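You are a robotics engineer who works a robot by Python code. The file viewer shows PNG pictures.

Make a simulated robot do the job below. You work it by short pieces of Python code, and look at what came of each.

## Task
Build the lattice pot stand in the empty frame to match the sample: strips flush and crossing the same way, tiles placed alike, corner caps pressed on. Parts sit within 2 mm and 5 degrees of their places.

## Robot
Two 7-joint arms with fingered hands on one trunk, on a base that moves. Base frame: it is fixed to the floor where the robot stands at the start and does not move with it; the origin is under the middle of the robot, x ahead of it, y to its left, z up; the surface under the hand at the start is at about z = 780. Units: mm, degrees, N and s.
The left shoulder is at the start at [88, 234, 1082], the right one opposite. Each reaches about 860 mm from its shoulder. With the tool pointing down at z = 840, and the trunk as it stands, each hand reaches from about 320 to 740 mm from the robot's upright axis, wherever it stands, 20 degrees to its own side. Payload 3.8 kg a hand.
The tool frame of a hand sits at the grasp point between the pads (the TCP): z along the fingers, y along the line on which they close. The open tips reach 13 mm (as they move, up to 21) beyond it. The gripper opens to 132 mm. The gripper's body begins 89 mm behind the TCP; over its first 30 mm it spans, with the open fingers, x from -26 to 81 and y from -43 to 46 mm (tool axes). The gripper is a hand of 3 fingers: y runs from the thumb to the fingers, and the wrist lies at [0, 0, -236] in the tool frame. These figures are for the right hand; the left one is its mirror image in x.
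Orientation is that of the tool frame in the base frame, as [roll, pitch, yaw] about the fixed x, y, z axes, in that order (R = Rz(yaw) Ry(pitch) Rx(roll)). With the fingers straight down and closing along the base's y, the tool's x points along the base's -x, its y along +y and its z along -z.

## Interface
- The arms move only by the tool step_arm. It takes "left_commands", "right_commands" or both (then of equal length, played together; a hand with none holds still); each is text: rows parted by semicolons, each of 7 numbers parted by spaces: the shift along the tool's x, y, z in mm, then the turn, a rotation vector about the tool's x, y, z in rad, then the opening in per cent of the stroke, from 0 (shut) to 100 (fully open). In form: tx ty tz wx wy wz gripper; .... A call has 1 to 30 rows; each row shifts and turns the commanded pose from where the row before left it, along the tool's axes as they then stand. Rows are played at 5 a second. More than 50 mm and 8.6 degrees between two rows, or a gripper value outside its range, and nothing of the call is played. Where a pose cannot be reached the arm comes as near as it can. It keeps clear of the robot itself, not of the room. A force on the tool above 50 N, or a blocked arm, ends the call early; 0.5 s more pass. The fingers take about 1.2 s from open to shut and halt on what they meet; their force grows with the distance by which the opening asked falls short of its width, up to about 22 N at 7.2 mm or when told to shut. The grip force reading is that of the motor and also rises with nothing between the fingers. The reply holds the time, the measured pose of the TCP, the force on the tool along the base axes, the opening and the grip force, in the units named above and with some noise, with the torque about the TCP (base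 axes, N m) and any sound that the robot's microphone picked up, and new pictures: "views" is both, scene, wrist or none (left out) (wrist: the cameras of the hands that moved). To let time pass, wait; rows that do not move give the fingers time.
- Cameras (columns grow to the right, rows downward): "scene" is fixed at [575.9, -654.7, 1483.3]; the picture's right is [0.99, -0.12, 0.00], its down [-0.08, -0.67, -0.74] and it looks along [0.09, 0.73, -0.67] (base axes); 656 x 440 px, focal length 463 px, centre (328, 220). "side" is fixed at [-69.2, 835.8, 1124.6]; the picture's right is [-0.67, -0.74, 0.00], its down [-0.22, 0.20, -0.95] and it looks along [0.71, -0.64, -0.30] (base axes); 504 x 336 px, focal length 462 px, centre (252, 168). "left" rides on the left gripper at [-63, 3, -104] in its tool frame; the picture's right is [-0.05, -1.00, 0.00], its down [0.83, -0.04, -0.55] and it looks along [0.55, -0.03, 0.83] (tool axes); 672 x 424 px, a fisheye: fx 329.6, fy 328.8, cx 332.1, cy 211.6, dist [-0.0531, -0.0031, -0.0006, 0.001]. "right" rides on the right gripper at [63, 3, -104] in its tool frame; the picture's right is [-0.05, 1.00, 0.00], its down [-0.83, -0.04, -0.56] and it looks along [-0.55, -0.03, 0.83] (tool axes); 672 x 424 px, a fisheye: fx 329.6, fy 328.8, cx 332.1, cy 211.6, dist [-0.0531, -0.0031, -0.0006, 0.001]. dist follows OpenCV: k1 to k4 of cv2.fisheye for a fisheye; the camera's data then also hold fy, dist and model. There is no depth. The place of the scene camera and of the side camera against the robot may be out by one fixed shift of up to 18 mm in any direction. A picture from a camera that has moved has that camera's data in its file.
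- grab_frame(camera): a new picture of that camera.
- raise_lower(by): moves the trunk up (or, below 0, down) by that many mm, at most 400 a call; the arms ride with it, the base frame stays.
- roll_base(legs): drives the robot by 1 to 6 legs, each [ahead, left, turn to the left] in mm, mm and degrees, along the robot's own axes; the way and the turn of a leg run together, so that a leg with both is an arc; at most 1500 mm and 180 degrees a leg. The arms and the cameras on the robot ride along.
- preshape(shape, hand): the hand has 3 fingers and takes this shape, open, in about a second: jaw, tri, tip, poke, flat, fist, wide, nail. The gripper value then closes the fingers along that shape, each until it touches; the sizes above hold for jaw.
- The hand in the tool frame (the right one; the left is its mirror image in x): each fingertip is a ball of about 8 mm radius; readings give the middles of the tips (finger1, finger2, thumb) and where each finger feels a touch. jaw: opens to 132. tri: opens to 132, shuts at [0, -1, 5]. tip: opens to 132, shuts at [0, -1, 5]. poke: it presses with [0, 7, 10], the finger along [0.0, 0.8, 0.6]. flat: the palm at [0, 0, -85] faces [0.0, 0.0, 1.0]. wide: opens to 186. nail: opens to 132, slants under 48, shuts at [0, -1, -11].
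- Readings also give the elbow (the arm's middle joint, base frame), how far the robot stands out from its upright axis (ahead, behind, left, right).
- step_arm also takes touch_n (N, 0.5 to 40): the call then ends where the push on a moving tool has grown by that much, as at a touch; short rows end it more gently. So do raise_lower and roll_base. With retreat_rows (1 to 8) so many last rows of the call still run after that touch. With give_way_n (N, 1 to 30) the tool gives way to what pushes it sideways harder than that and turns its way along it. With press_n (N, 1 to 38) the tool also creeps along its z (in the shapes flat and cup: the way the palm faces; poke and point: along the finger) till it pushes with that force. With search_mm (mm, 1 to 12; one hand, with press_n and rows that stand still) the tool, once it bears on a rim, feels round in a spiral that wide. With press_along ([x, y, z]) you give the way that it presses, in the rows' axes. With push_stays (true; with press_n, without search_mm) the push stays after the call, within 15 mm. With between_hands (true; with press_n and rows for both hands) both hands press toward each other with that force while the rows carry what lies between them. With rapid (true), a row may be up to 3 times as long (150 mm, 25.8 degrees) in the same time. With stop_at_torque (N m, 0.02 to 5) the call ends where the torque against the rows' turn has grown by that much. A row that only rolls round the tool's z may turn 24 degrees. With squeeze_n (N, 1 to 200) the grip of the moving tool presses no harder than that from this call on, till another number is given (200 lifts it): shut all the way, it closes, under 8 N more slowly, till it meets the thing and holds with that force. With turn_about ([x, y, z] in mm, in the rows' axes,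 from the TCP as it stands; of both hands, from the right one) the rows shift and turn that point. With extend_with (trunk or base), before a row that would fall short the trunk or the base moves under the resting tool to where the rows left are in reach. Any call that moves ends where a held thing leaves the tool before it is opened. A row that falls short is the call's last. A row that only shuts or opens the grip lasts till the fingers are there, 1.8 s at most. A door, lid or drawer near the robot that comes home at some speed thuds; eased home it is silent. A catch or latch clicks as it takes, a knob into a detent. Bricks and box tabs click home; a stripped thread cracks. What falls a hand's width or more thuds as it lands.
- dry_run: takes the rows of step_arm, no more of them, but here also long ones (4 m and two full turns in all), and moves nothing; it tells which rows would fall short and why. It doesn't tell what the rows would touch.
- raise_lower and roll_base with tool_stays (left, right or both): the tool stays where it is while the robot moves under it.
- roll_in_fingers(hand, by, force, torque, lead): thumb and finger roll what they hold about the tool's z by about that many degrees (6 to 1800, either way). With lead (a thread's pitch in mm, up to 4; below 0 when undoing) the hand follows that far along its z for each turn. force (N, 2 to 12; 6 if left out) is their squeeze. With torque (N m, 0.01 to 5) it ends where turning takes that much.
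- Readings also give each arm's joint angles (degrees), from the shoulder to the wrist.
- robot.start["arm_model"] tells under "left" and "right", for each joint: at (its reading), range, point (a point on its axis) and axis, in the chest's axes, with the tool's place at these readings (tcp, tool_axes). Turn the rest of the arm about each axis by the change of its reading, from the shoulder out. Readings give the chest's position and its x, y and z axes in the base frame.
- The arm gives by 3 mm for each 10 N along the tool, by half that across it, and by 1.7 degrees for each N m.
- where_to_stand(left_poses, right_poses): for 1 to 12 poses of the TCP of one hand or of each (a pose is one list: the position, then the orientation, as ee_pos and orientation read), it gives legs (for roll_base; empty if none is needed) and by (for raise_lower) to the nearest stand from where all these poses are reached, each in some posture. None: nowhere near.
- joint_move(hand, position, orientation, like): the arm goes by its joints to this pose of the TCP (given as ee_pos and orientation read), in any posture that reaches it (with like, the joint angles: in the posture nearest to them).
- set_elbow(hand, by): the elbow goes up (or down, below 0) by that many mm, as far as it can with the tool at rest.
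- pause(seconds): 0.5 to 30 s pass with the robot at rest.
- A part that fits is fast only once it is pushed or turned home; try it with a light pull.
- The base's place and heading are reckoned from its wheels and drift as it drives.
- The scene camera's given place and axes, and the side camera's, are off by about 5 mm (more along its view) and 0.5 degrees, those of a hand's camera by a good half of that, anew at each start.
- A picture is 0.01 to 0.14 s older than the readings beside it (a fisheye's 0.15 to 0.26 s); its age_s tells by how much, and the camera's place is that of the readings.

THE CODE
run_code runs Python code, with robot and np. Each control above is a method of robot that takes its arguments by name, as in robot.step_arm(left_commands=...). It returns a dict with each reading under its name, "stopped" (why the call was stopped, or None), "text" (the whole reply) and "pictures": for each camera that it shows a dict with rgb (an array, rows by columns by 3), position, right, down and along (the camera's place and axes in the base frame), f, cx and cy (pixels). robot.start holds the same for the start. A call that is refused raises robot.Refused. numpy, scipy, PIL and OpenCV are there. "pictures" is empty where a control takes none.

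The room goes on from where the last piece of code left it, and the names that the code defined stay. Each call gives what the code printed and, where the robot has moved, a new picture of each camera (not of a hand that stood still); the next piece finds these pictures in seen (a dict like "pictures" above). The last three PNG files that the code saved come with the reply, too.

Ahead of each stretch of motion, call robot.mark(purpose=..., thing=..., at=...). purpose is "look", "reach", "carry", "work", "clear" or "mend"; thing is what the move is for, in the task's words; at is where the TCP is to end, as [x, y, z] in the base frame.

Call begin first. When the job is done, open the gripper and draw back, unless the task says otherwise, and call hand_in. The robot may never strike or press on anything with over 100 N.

Request:
begin()

```text
The code runs in /workdir/runs/start0.
t: 0.0
left_ee_pos: [447.2, 179.7, 1027.4]
left_orientation: [-179.9, 0.1, -179.9]
left_wrist_force: [0.0, -0.4, -0.7]
left_wrist_torque: [-0.01, -0.01, -0.02]
left_grip_width: 131.9
left_grasp_force: 0.1
left_shape: jaw
left_fingertips: [[-12.4, 74.2, 5.0], [11.5, 74.6, 4.8], [-0.9, -74.7, 4.3]]
left_joint angles: [115.6, 70.0, -53.6, 109.7, -70.3, 109.3, -18.5]
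left_elbow: [331.5, 436.7, 1155.5]
right_ee_pos: [411.7, -154.3, 1091.7]
right_orientation: [-179.9, 0.0, 180.0]
right_wrist_force: [0.4, -0.1, -0.4]
right_wrist_torque: [0.02, 0.02, 0.01]
right_grip_width: 132.0
right_grasp_force: 0.1
right_shape: jaw
right_fingertips: [[12.1, 74.3, 6.0], [-12.1, 74.5, 5.2], [-0.4, -75.3, 4.0]]
right_joint angles: [124.4, 66.1, -50.8, 108.0, 118.0, -115.2, -10.1]
right_elbow: [342.0, -409.0, 1187.1]
trunk travel left (down, up): [-375.0, 107.0]
robot x, y, heading: [-2.1, -1.1, 0.2]
stands out: [534.0, 280.0, 504.0, 480.0]
chest position: [40.1, 0.5, 1074.0]
chest axes: [[0.8929, 0.0, -0.4503], [0.0, 1.0, 0.0], [0.4503, 0.0, 0.8929]]
at 0 s; pictures: scene, right, left, side
```

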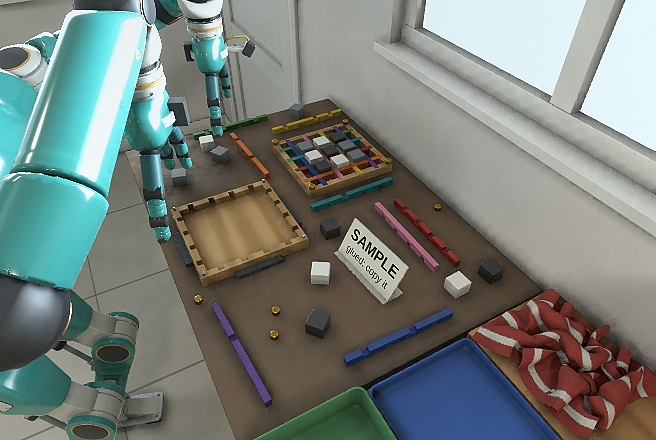

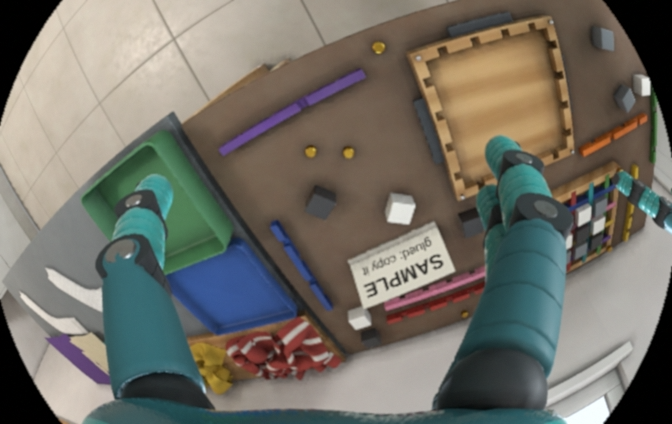

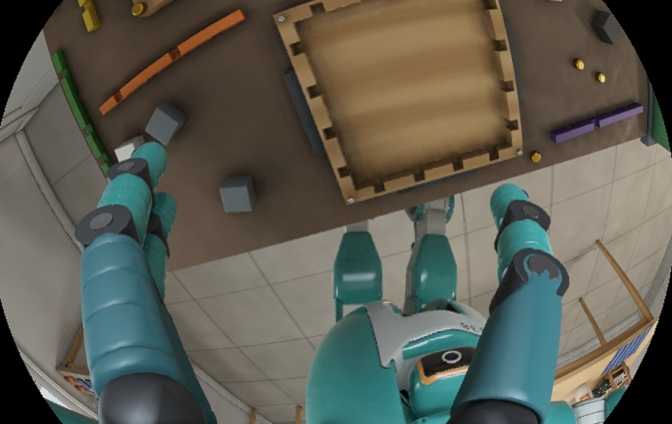

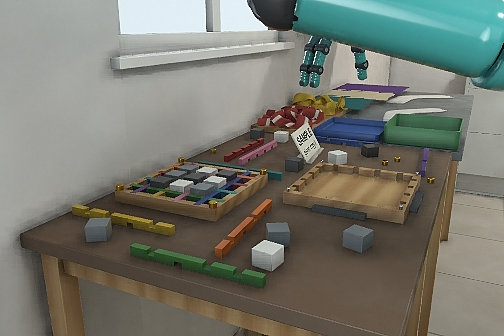

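```python
import numpy as np, cv2, os
from PIL import Image
print(os.getcwd())
S=robot.start
for k,v in S.items():
    if k not in('pictures','text','arm_model'): print(k,v)
for k,p in S['pictures'].items():
    print(k,{a:(b if a!='rgb' else b.shape) for a,b in p.items()})
print(S['arm_model'])
def crop(img,x0,y0,x1,y1,s,name):
    c=img[y0:y1,x0:x1]
    c=cv2.resize(c,None,fx=s,fy=s,interpolation=cv2.INTER_CUBIC)
    Image.fromarray(c).save(name)
crop(S['pictures']['scene']['rgb'],250,95,410,215,7,'a.png')
crop(S['pictures']['side']['rgb'],60,140,290,300,5,'b.png')
crop(S['pictures']['scene']['rgb'],150,90,530,420,3,'c.png')
```

```text
/workdir/runs/start0
stopped None
t 0.0
left_ee_pos [447.2, 179.7, 1027.4]
left_orientation [-179.9, 0.1, -179.9]
left_wrist_force [0.0, -0.4, -0.7]
left_wrist_torque [-0.01, -0.01, -0.02]
left_grip_width 131.9
left_grasp_force 0.1
left_shape jaw
left_fingertips [[-12.4, 74.2, 5.0], [11.5, 74.6, 4.8], [-0.9, -74.7, 4.3]]
left_joint angles [115.6, 70.0, -53.6, 109.7, -70.3, 109.3, -18.5]
left_elbow [331.5, 436.7, 1155.5]
right_ee_pos [411.7, -154.3, 1091.7]
right_orientation [-179.9, 0.0, 180.0]
right_wrist_force [0.4, -0.1, -0.4]
right_wrist_torque [0.02, 0.02, 0.01]
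right_grip_width 132.0
right_grasp_force 0.1
right_shape jaw
right_fingertips [[12.1, 74.3, 6.0], [-12.1, 74.5, 5.2], [-0.4, -75.3, 4.0]]
right_joint angles [124.4, 66.1, -50.8, 108.0, 118.0, -115.2, -10.1]
right_elbow [342.0, -409.0, 1187.1]
trunk travel left (down, up) [-375.0, 107.0]
robot x, y, heading [-2.1, -1.1, 0.2]
stands out [534.0, 280.0, 504.0, 480.0]
chest position [40.1, 0.5, 1074.0]
chest axes [[0.8929, 0.0, -0.4503], [0.0, 1.0, 0.0], [0.4503, 0.0, 0.8929]]
scene {'position': array([ 575.9, -654.7, 1483.3]), 'right': array([ 0.9926, -0.1218,  0.    ]), 'down': array([-0.0822, -0.6698, -0.738 ]), 'along': array([ 0.0899,  0.7325, -0.6748]), 'f': 463.4, 'cx': 328.0, 'cy': 220.0, 'age_s': 0.099, 'rgb': (440, 656, 3)}
right {'position': array([ 350.9, -150.5, 1196.1]), 'right': array([ 0.0525,  0.9986, -0.0012]), 'down': array([ 0.8308, -0.0429,  0.5549]), 'along': array([ 0.5541, -0.0302, -0.8319]), 'f': 329.6, 'cx': 332.1, 'cy': 211.6, 'fy': 328.8, 'dist': array([-0.0531, -0.0031, -0.0006,  0.001 ]), 'model': 'fisheye', 'age_s': 0.186, 'rgb': (424, 672, 3)}
left {'position': array([ 510. ,  184.2, 1130.2]), 'right': array([ 5.290e-02, -9.986e-01,  8.000e-04]), 'down': array([-0.8319, -0.0436,  0.5531]), 'along': array([-0.5523, -0.0299, -0.8331]), 'f': 329.6, 'cx': 332.1, 'cy': 211.6, 'fy': 328.8, 'dist': array([-0.0531, -0.0031, -0.0006,  0.001 ]), 'model': 'fisheye', 'age_s': 0.188, 'rgb': (424, 672, 3)}
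side {'position': array([ -69.2,  835.8, 1124.6]), 'right': array([-0.6699, -0.7425,  0.    ]), 'down': array([-0.2214,  0.1997, -0.9545]), 'along': array([ 0.7087, -0.6394, -0.2982]), 'f': 461.6, 'cx': 252.0, 'cy': 168.0, 'age_s': 0.088, 'rgb': (336, 504, 3)}
{'left': {'at': [115.58, 69.98, -53.61, 109.75, -70.32, 109.32, -18.48], 'range': [[-66.0, 170.0], [-23.0, 147.0], [-147.0, 147.0], [2.0, 144.0], [-164.0, 164.0], [-115.0, 115.0], [-172.0, 172.0]], 'point': [[20.0, 173.9, 0.0], [38.4, 234.3, 27.9], [91.2, 300.4, 74.8], [223.8, 433.9, 202.9], [253.5, 360.7, 263.7], [277.5, 179.6, 350.9], [302.3, 179.6, 301.8]], 'axis': [[0.0, -0.9553, -0.2955], [-0.4318, -0.2666, 0.8617], [-0.5454, -0.6837, -0.4848], [0.7738, -0.1885, -0.6047], [-0.1189, 0.8945, -0.4309], [0.8464, 0.3182, 0.4271], [-0.4506, 0.0004, 0.8927]], 'slides': [False, False, False, False, False, False, False], 'tcp': [384.0, 179.5, 140.0], 'tool_axes': [[-0.8927, -0.0014, -0.4506], [-0.0011, 1.0, -0.0009], [0.4506, -0.0004, -0.8927]]}, 'right': {'at': [124.42, 66.12, -50.79, 108.04, 117.98, -115.17, -10.09], 'range': [[-66.0, 170.0], [-23.0, 147.0], [-147.0, 147.0], [2.0, 144.0], [-164.0, 164.0], [-115.0, 115.0], [-172.0, 172.0]], 'point': [[20.0, -173.9, 0.0], [36.8, -233.5, 30.5], [89.2, -292.5, 86.4], [215.2, -408.5, 236.3], [226.9, -334.1, 301.7], [216.9, -153.8, 393.1], [241.7, -153.8, 344.0]], 'axis': [[0.0, -0.9553, 0.2955], [0.5653, -0.2438, -0.7881], [0.542, -0.6105, 0.5776], [-0.8311, -0.2875, 0.476], [-0.0495, 0.8908, 0.4518], [0.8791, -0.1759, 0.4431], [0.4502, 0.0005, -0.893]], 'slides': [False, False, False, False, False, False, False], 'tcp': [323.3, -153.7, 182.0], 'tool_axes': [[-0.893, 0.0007, -0.4502], [0.0004, 1.0, 0.0007], [0.4502, 0.0005, -0.893]]}}
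at 0 s; pictures: a.png, b.png, c.png
```

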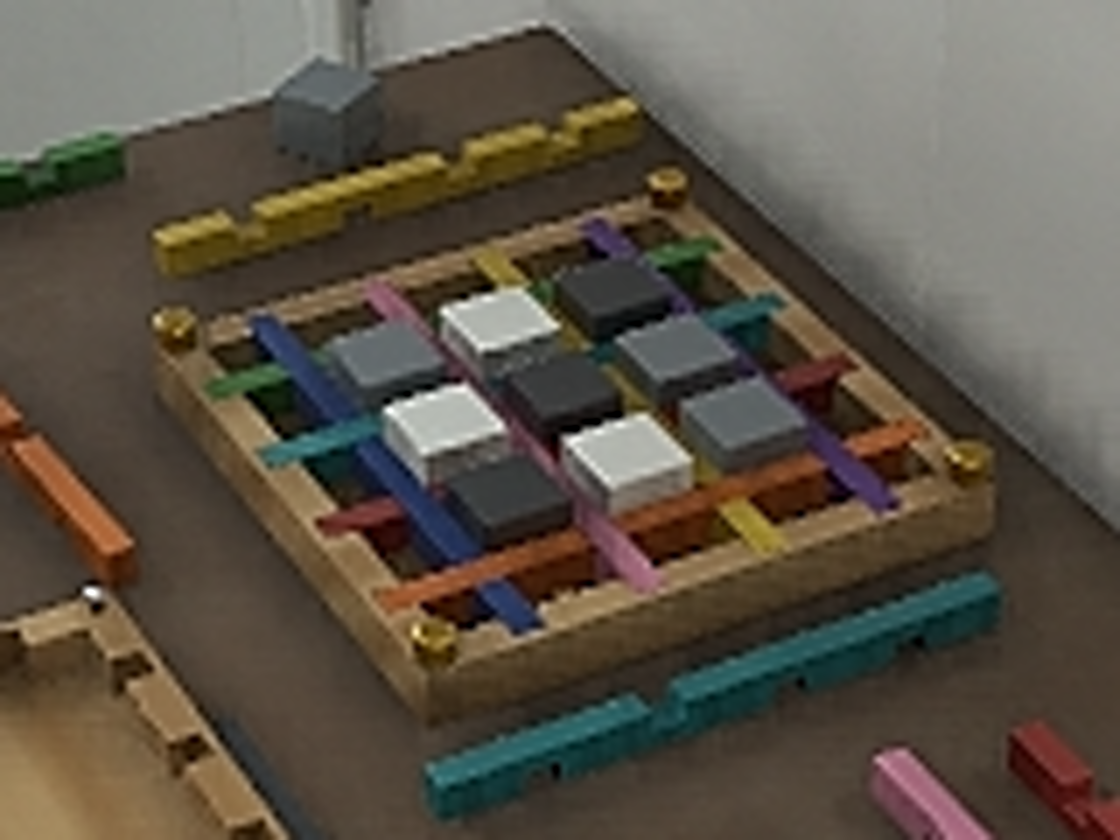

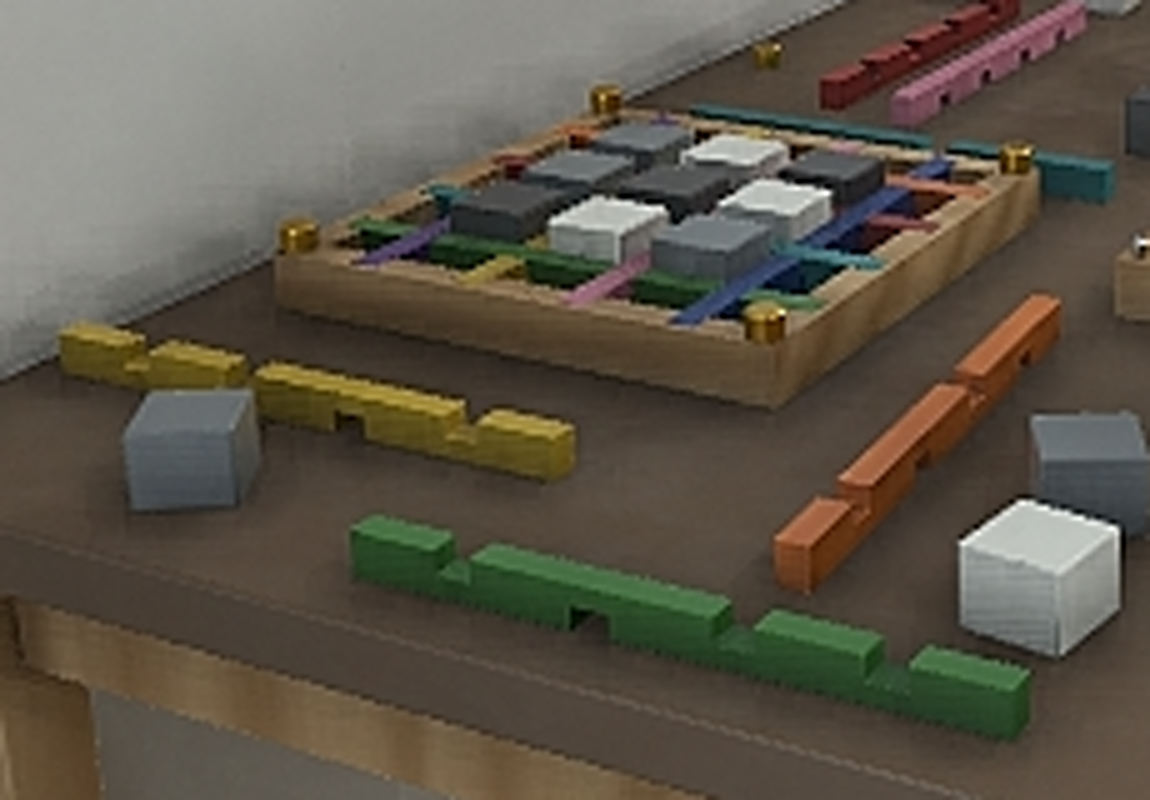

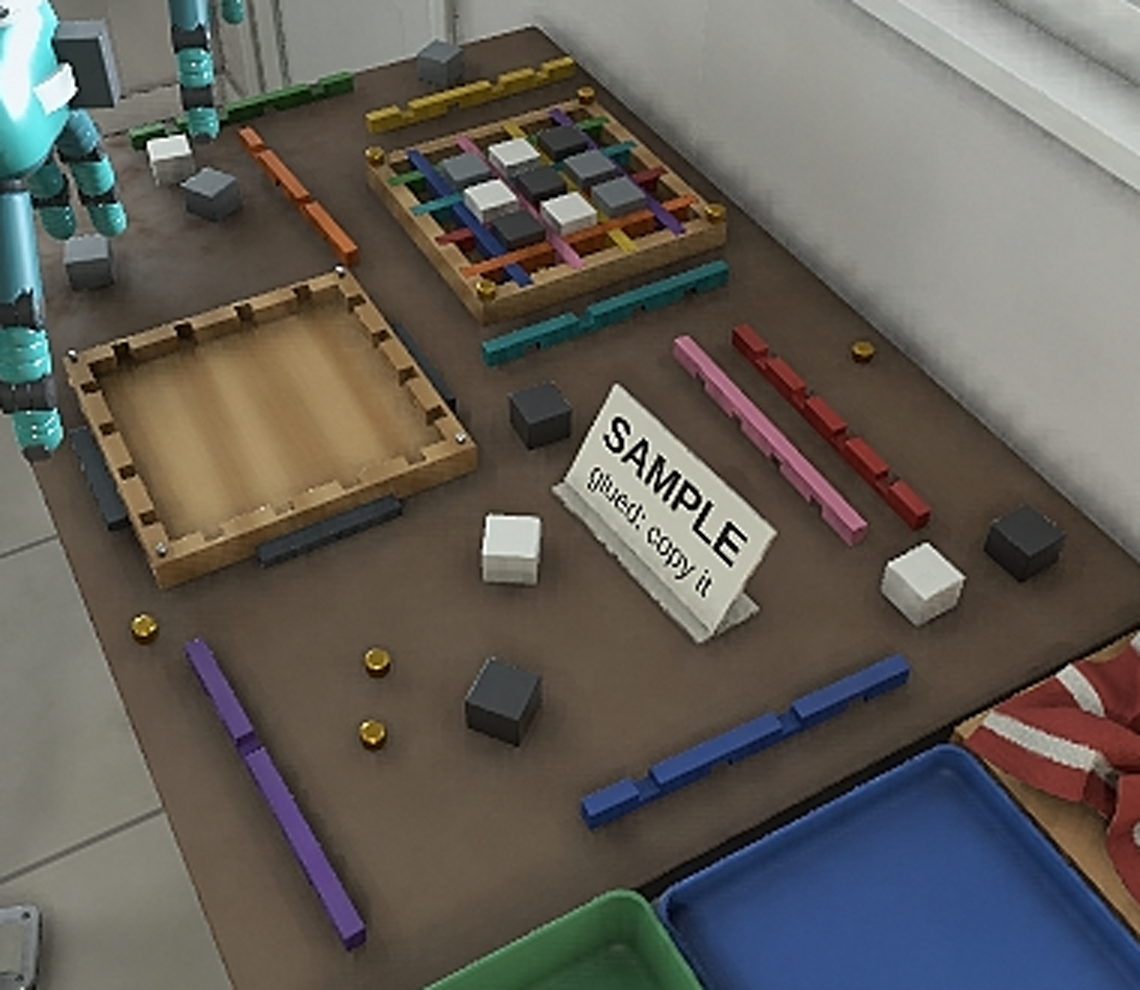

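```python
import time
def grab(cam,n=1):
    acc=None
    for i in range(n):
        r=robot.grab_frame(camera=cam)
        p=r['pictures'][cam]
        acc=p['rgb'].astype(np.float32) if acc is None else acc+p['rgb']
    q=dict(p); q['rgb']=np.clip(acc/n+0.5,0,255).astype(np.uint8); q['f32']=acc/n
    return q
t=time.time()
P0={c:grab(c,6) for c in ['scene','side','left','right']}
print(time.time()-t)
def crop(img,x0,y0,x1,y1,s,name,gam=1.0,grid=0):
    c=img[y0:y1,x0:x1].astype(np.float32)
    c=cv2.resize(c,None,fx=s,fy=s,interpolation=cv2.INTER_CUBIC)
    c=np.clip(255*(np.clip(c,0,255)/255)**gam,0,255).astype(np.uint8)
    c=np.ascontiguousarray(c)
    if grid:
        for x in range((x0//grid+1)*grid,x1,grid):
            X=int((x-x0+0.5)*s); cv2.line(c,(X,0),(X,8),(255,255,0),1); cv2.putText(c,str(x),(X-12,20),0,0.4,(255,255,0),1)
        for y in range((y0//grid+1)*grid,y1,grid):
            Y=int((y-y0+0.5)*s); cv2.line(c,(0,Y),(8,Y),(255,255,0),1); cv2.putText(c,str(y),(10,Y+4),0,0.4,(255,255,0),1)
    Image.fromarray(c).save(name)
crop(P0['scene']['f32'],330,180,510,380,6,'a.png',0.75,20)
crop(P0['side']['f32'],200,110,450,260,5,'b.png',0.75,20)
crop(P0['right']['f32'],200,0,672,360,3,'c.png',0.8,20)
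```

```text
18.161617517471313
at 0 s; pictures: a.png, b.png, c.png
```

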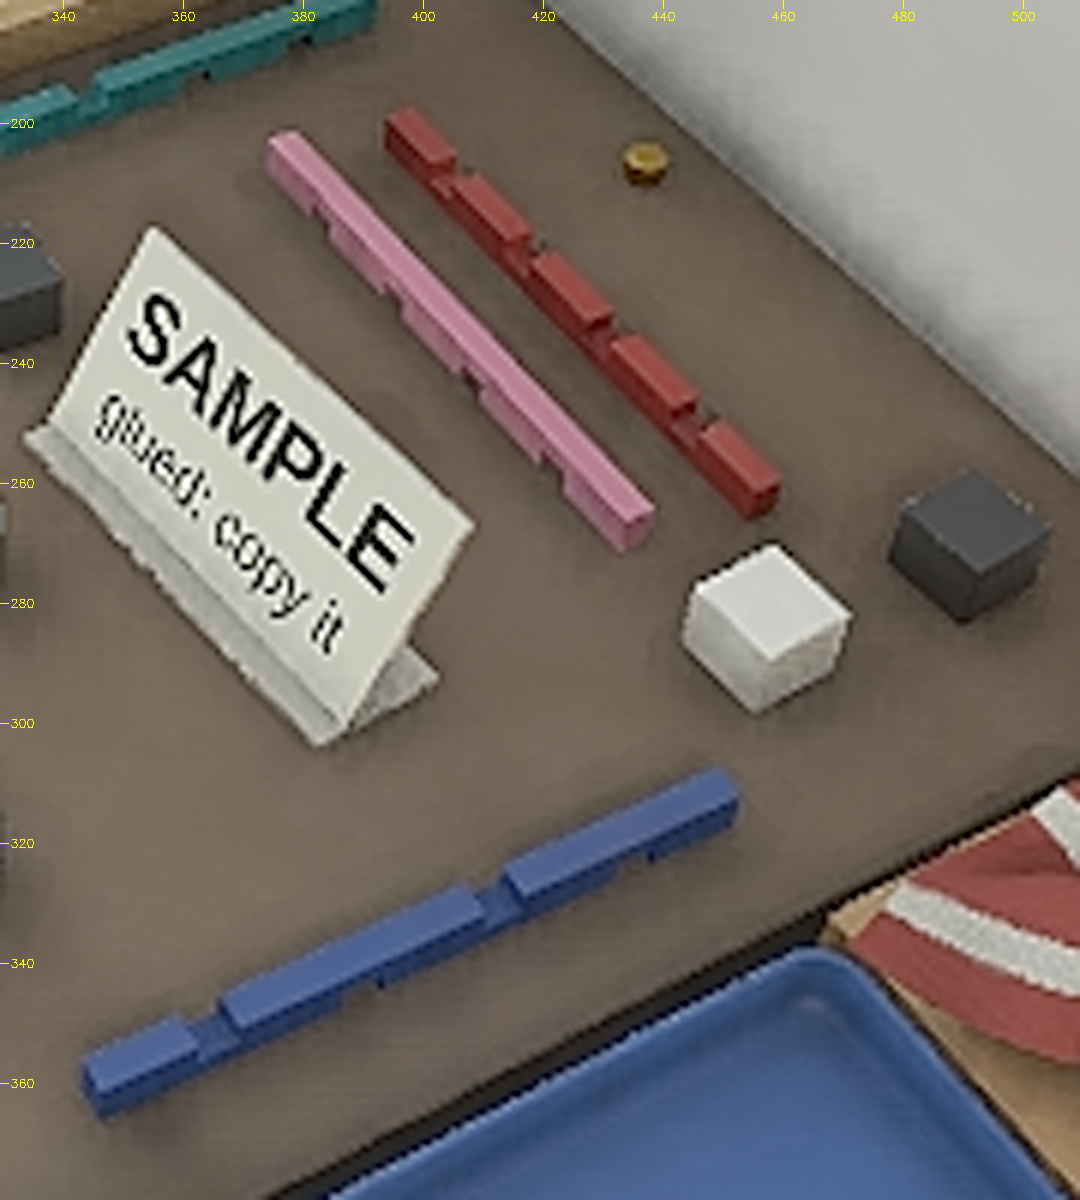

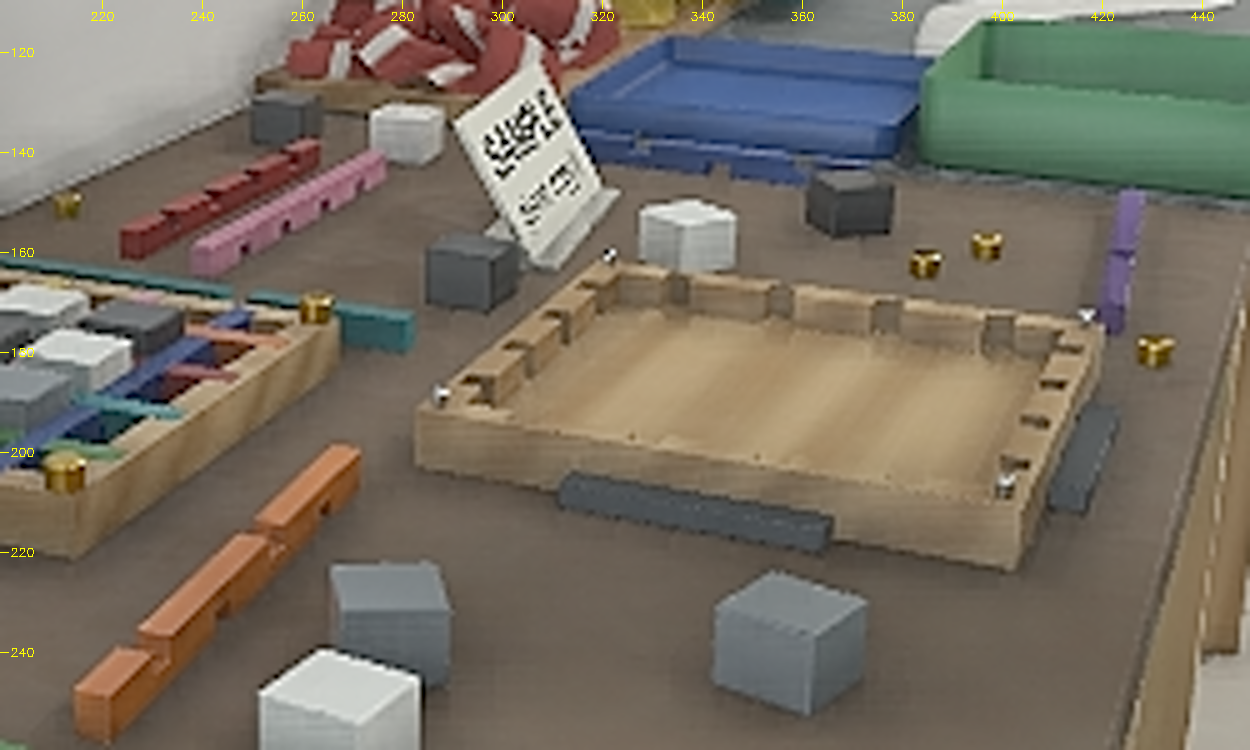

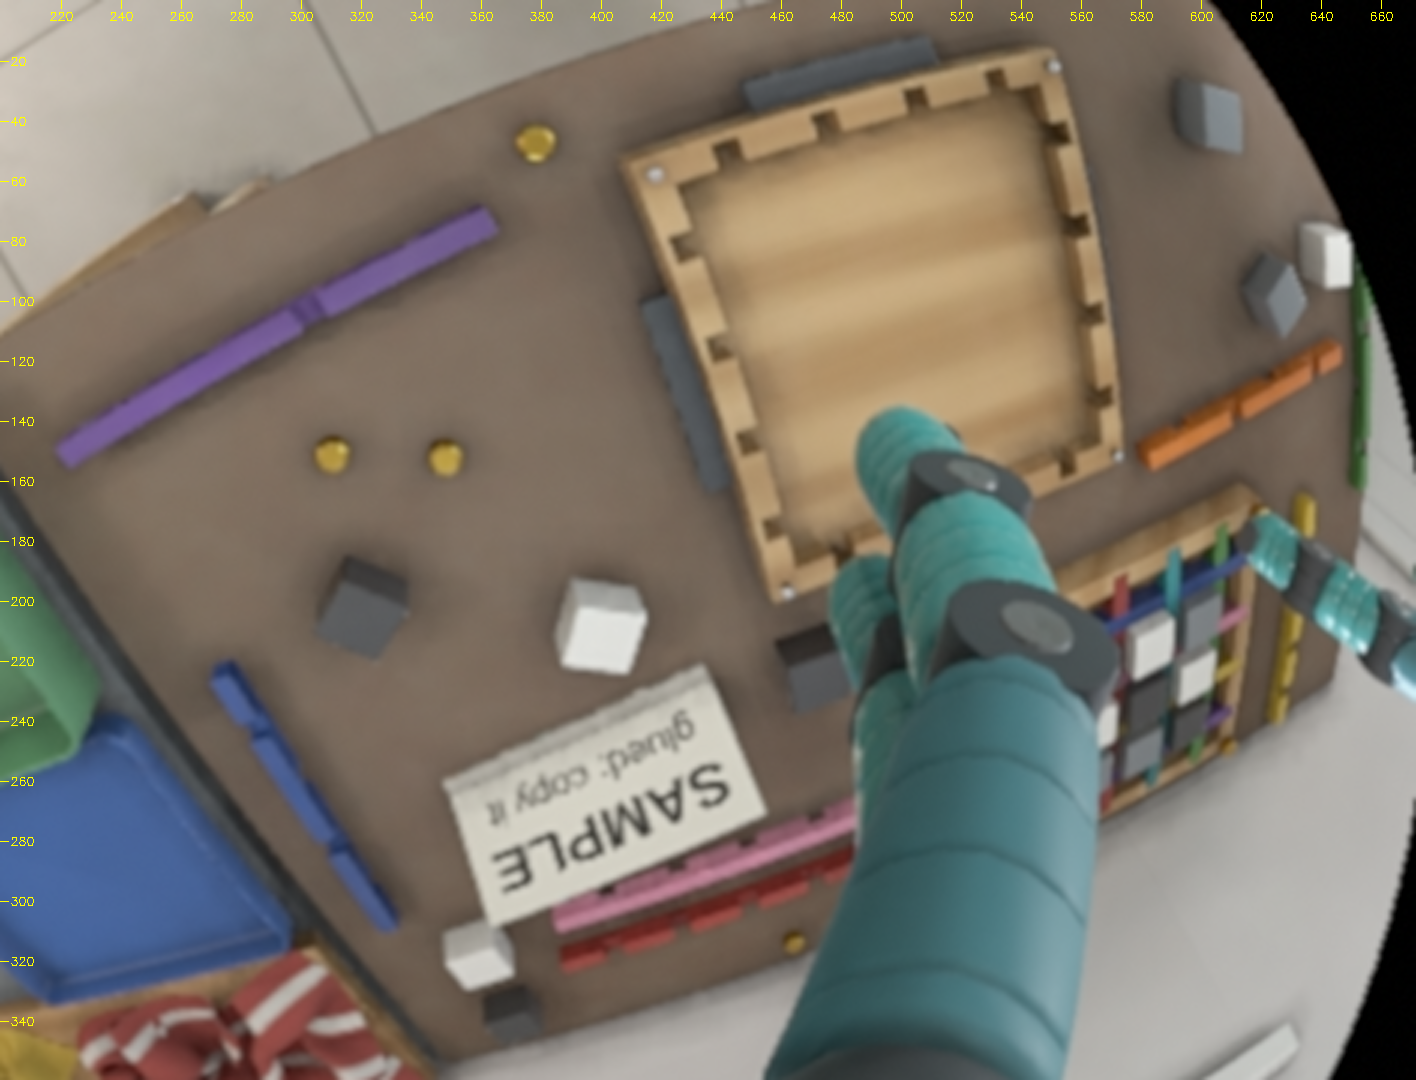

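```python
from scipy.spatial.transform import Rotation as Rot
from scipy.optimize import least_squares
def camR(c): return np.array([c['right'],c['down'],c['along']],float)
def proj(c,P):
    P=np.asarray(P,float); q=(P-c['position'])@camR(c).T
    if c.get('model')=='fisheye':
        r=np.hypot(q[...,0],q[...,1]); th=np.arctan2(r,q[...,2]); k=c['dist']
        td=th*(1+k[0]*th**2+k[1]*th**4+k[2]*th**6+k[3]*th**8)
        s=td/np.maximum(r,1e-9)
        return np.stack([c['f']*q[...,0]*s+c['cx'],c['fy']*q[...,1]*s+c['cy']],-1)
    return np.stack([c['f']*q[...,0]/q[...,2]+c['cx'],c['f']*q[...,1]/q[...,2]+c['cy']],-1)
def ray(c,uv):
    uv=np.asarray(uv,float)
    if c.get('model')=='fisheye':
        x=(uv[...,0]-c['cx'])/c['f']; y=(uv[...,1]-c['cy'])/c['fy']; td=np.hypot(x,y); th=td.copy(); k=c['dist']
        for i in range(20):
            th=td/(1+k[0]*th**2+k[1]*th**4+k[2]*th**6+k[3]*th**8)
        s=np.sin(th)/np.maximum(td,1e-9); d=np.stack([x*s,y*s,np.cos(th)],-1)
    else:
        d=np.stack([(uv[...,0]-c['cx'])/c['f'],(uv[...,1]-c['cy'])/c['f'],np.ones_like(uv[...,0])],-1)
    d=d@camR(c); return d/np.linalg.norm(d,axis=-1,keepdims=True)
def bp(c,uv,z):
    d=ray(c,uv); t=(z-c['position'][2])/d[...,2]
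    return c['position']+d*t[...,None]
def tri(obs):
    A=np.zeros((3,3));b=np.zeros(3)
    for c,uv in obs:
        d=ray(c,uv);M=np.eye(3)-np.outer(d,d);A+=M;b+=M@c['position']
    p=np.linalg.solve(A,b)
    return p,[np.round(proj(c,p)-uv,1) for c,uv in obs]
def ortho(c,x0,x1,y0,y1,z,s,name=None,gam=0.8,grid=50):
    # image up = +x, image left = +y
    xs=x1-(np.arange(int((x1-x0)*s))+0.5)/s; ys=y1-(np.arange(int((y1-y0)*s))+0.5)/s
    X,Y=np.meshgrid(xs,ys,indexing='ij'); P=np.stack([X,Y,np.full_like(X,z)],-1)
    uv=proj(c,P).astype(np.float32)
    im=cv2.remap(c.get('f32',c['rgb']).astype(np.float32),uv[...,0],uv[...,1],cv2.INTER_CUBIC)
    im=np.ascontiguousarray(np.clip(255*(np.clip(im,0,255)/255)**gam,0,255).astype(np.uint8))
    if grid:
        for x in np.arange(np.ceil(x0/grid)*grid,x1,grid):
            for y in np.arange(np.ceil(y0/grid)*grid,y1,grid):
                cv2.drawMarker(im,(int((y1-y)*s),int((x1-x)*s)),(255,255,0),cv2.MARKER_CROSS,5,1)
            cv2.putText(im,'%d'%x,(2,int((x1-x)*s)+4),0,0.4,(255,255,0),1)
        for y in np.arange(np.ceil(y0/grid)*grid,y1,grid):
            cv2.putText(im,'%d'%y,(int((y1-y)*s)-12,12),0,0.4,(255,255,0),1)
    if name: Image.fromarray(im).save(name)
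    return im
ortho(P0['scene'],200,1000,-450,650,795,1.3,'a.png')
ortho(P0['right'],200,1000,-450,650,795,1.3,'b.png')
ortho(P0['left'],200,1000,-450,650,795,1.3,'c.png');
```

```text
at 0 s; pictures: a.png, b.png, c.png
```

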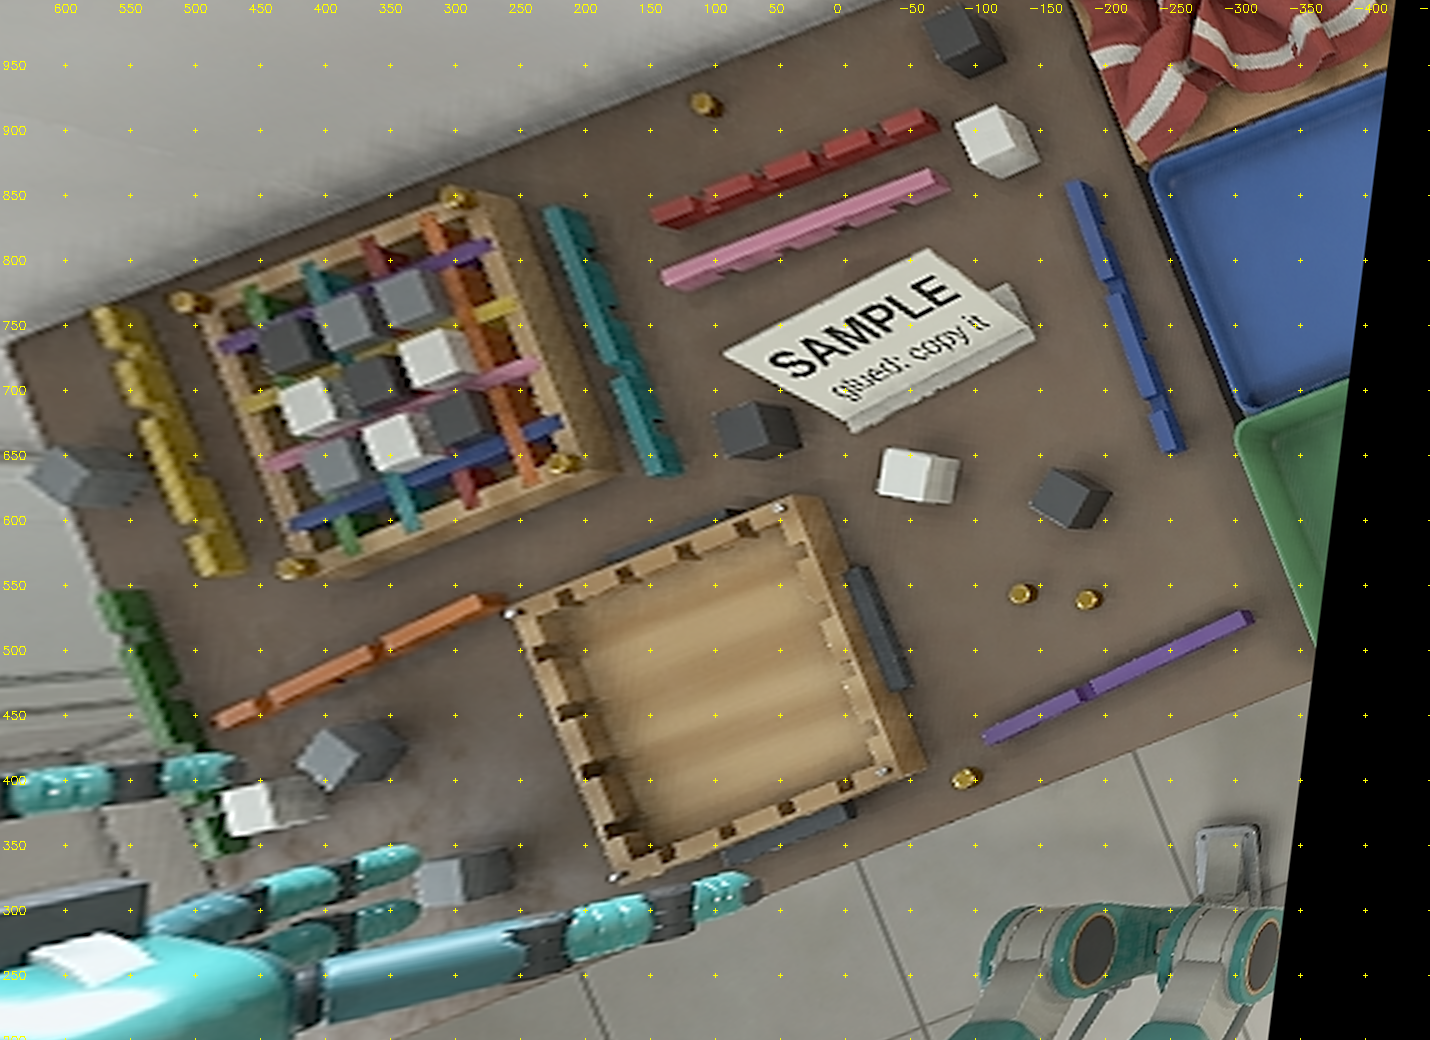

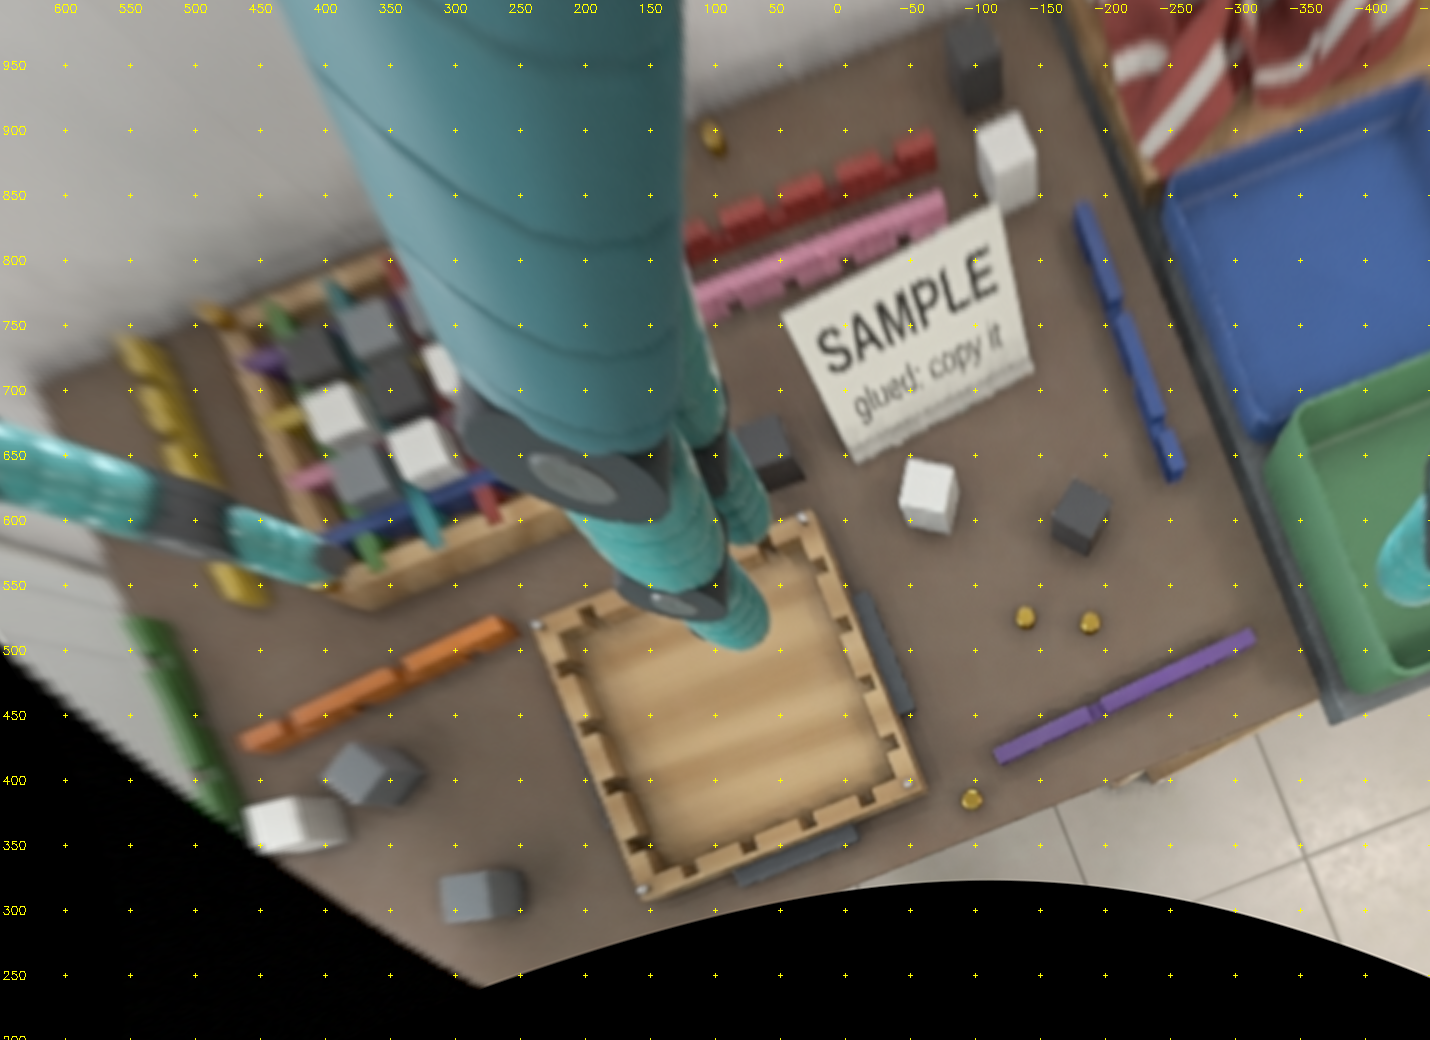

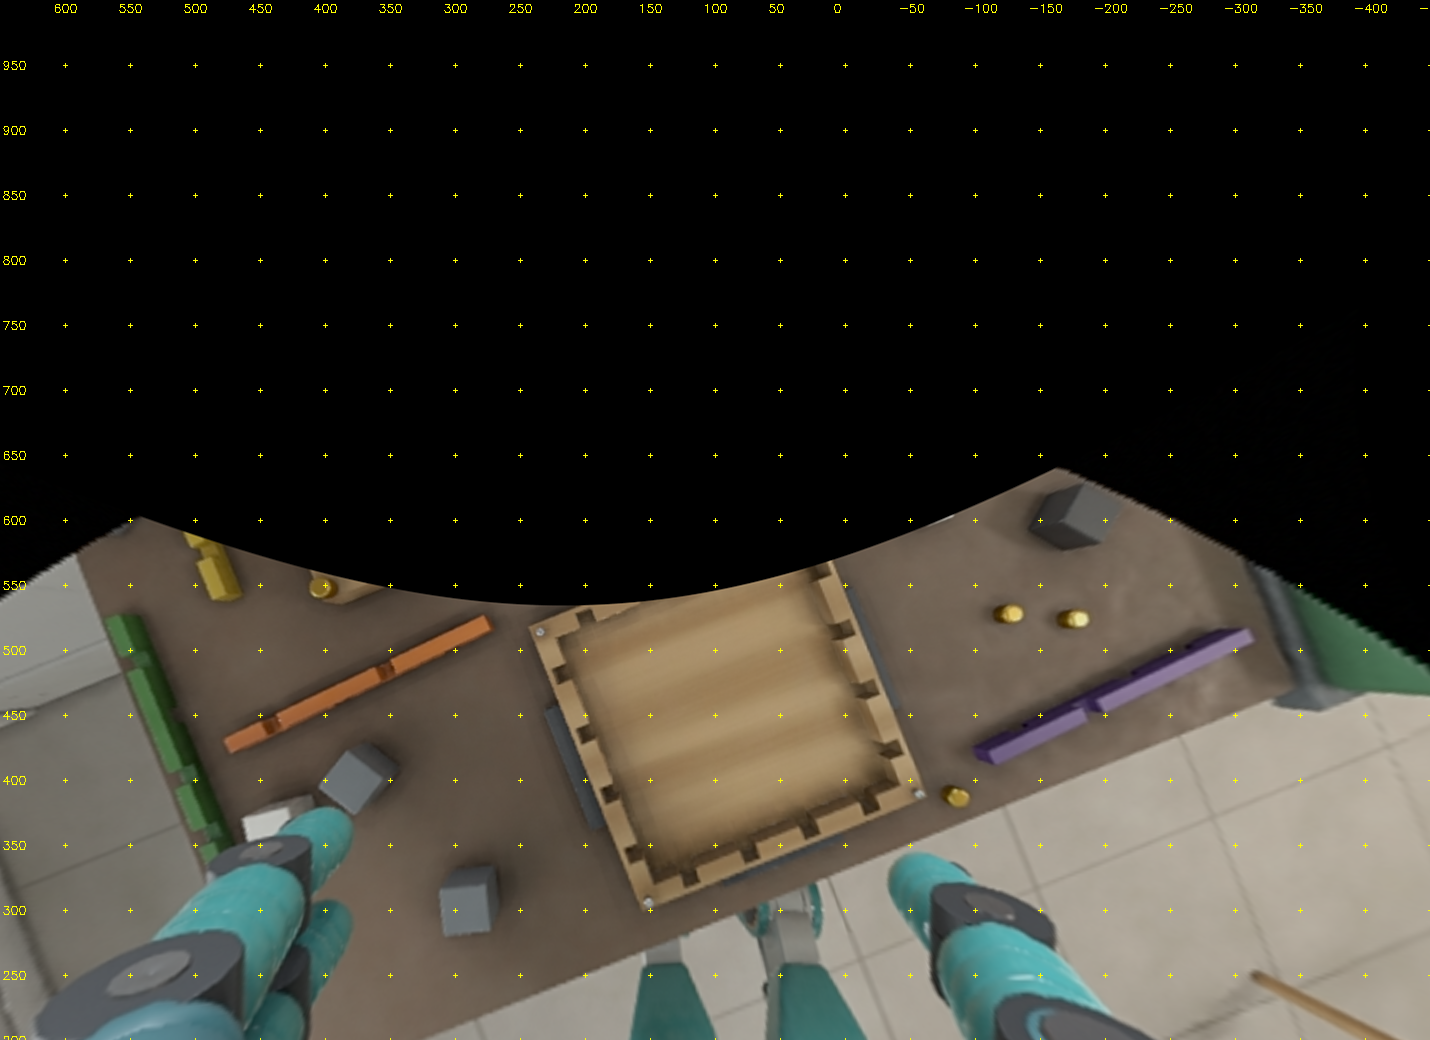

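```python
crop(P0['left']['f32'],265,0,545,215,5,'a.png',0.8,20)
crop(P0['scene']['f32'],160,170,320,315,8,'b.png',0.8,10)
crop(P0['left']['f32'],40,0,270,225,6,'c.png',0.8,20)
```

```text
at 0 s; pictures: a.png, b.png, c.png
```

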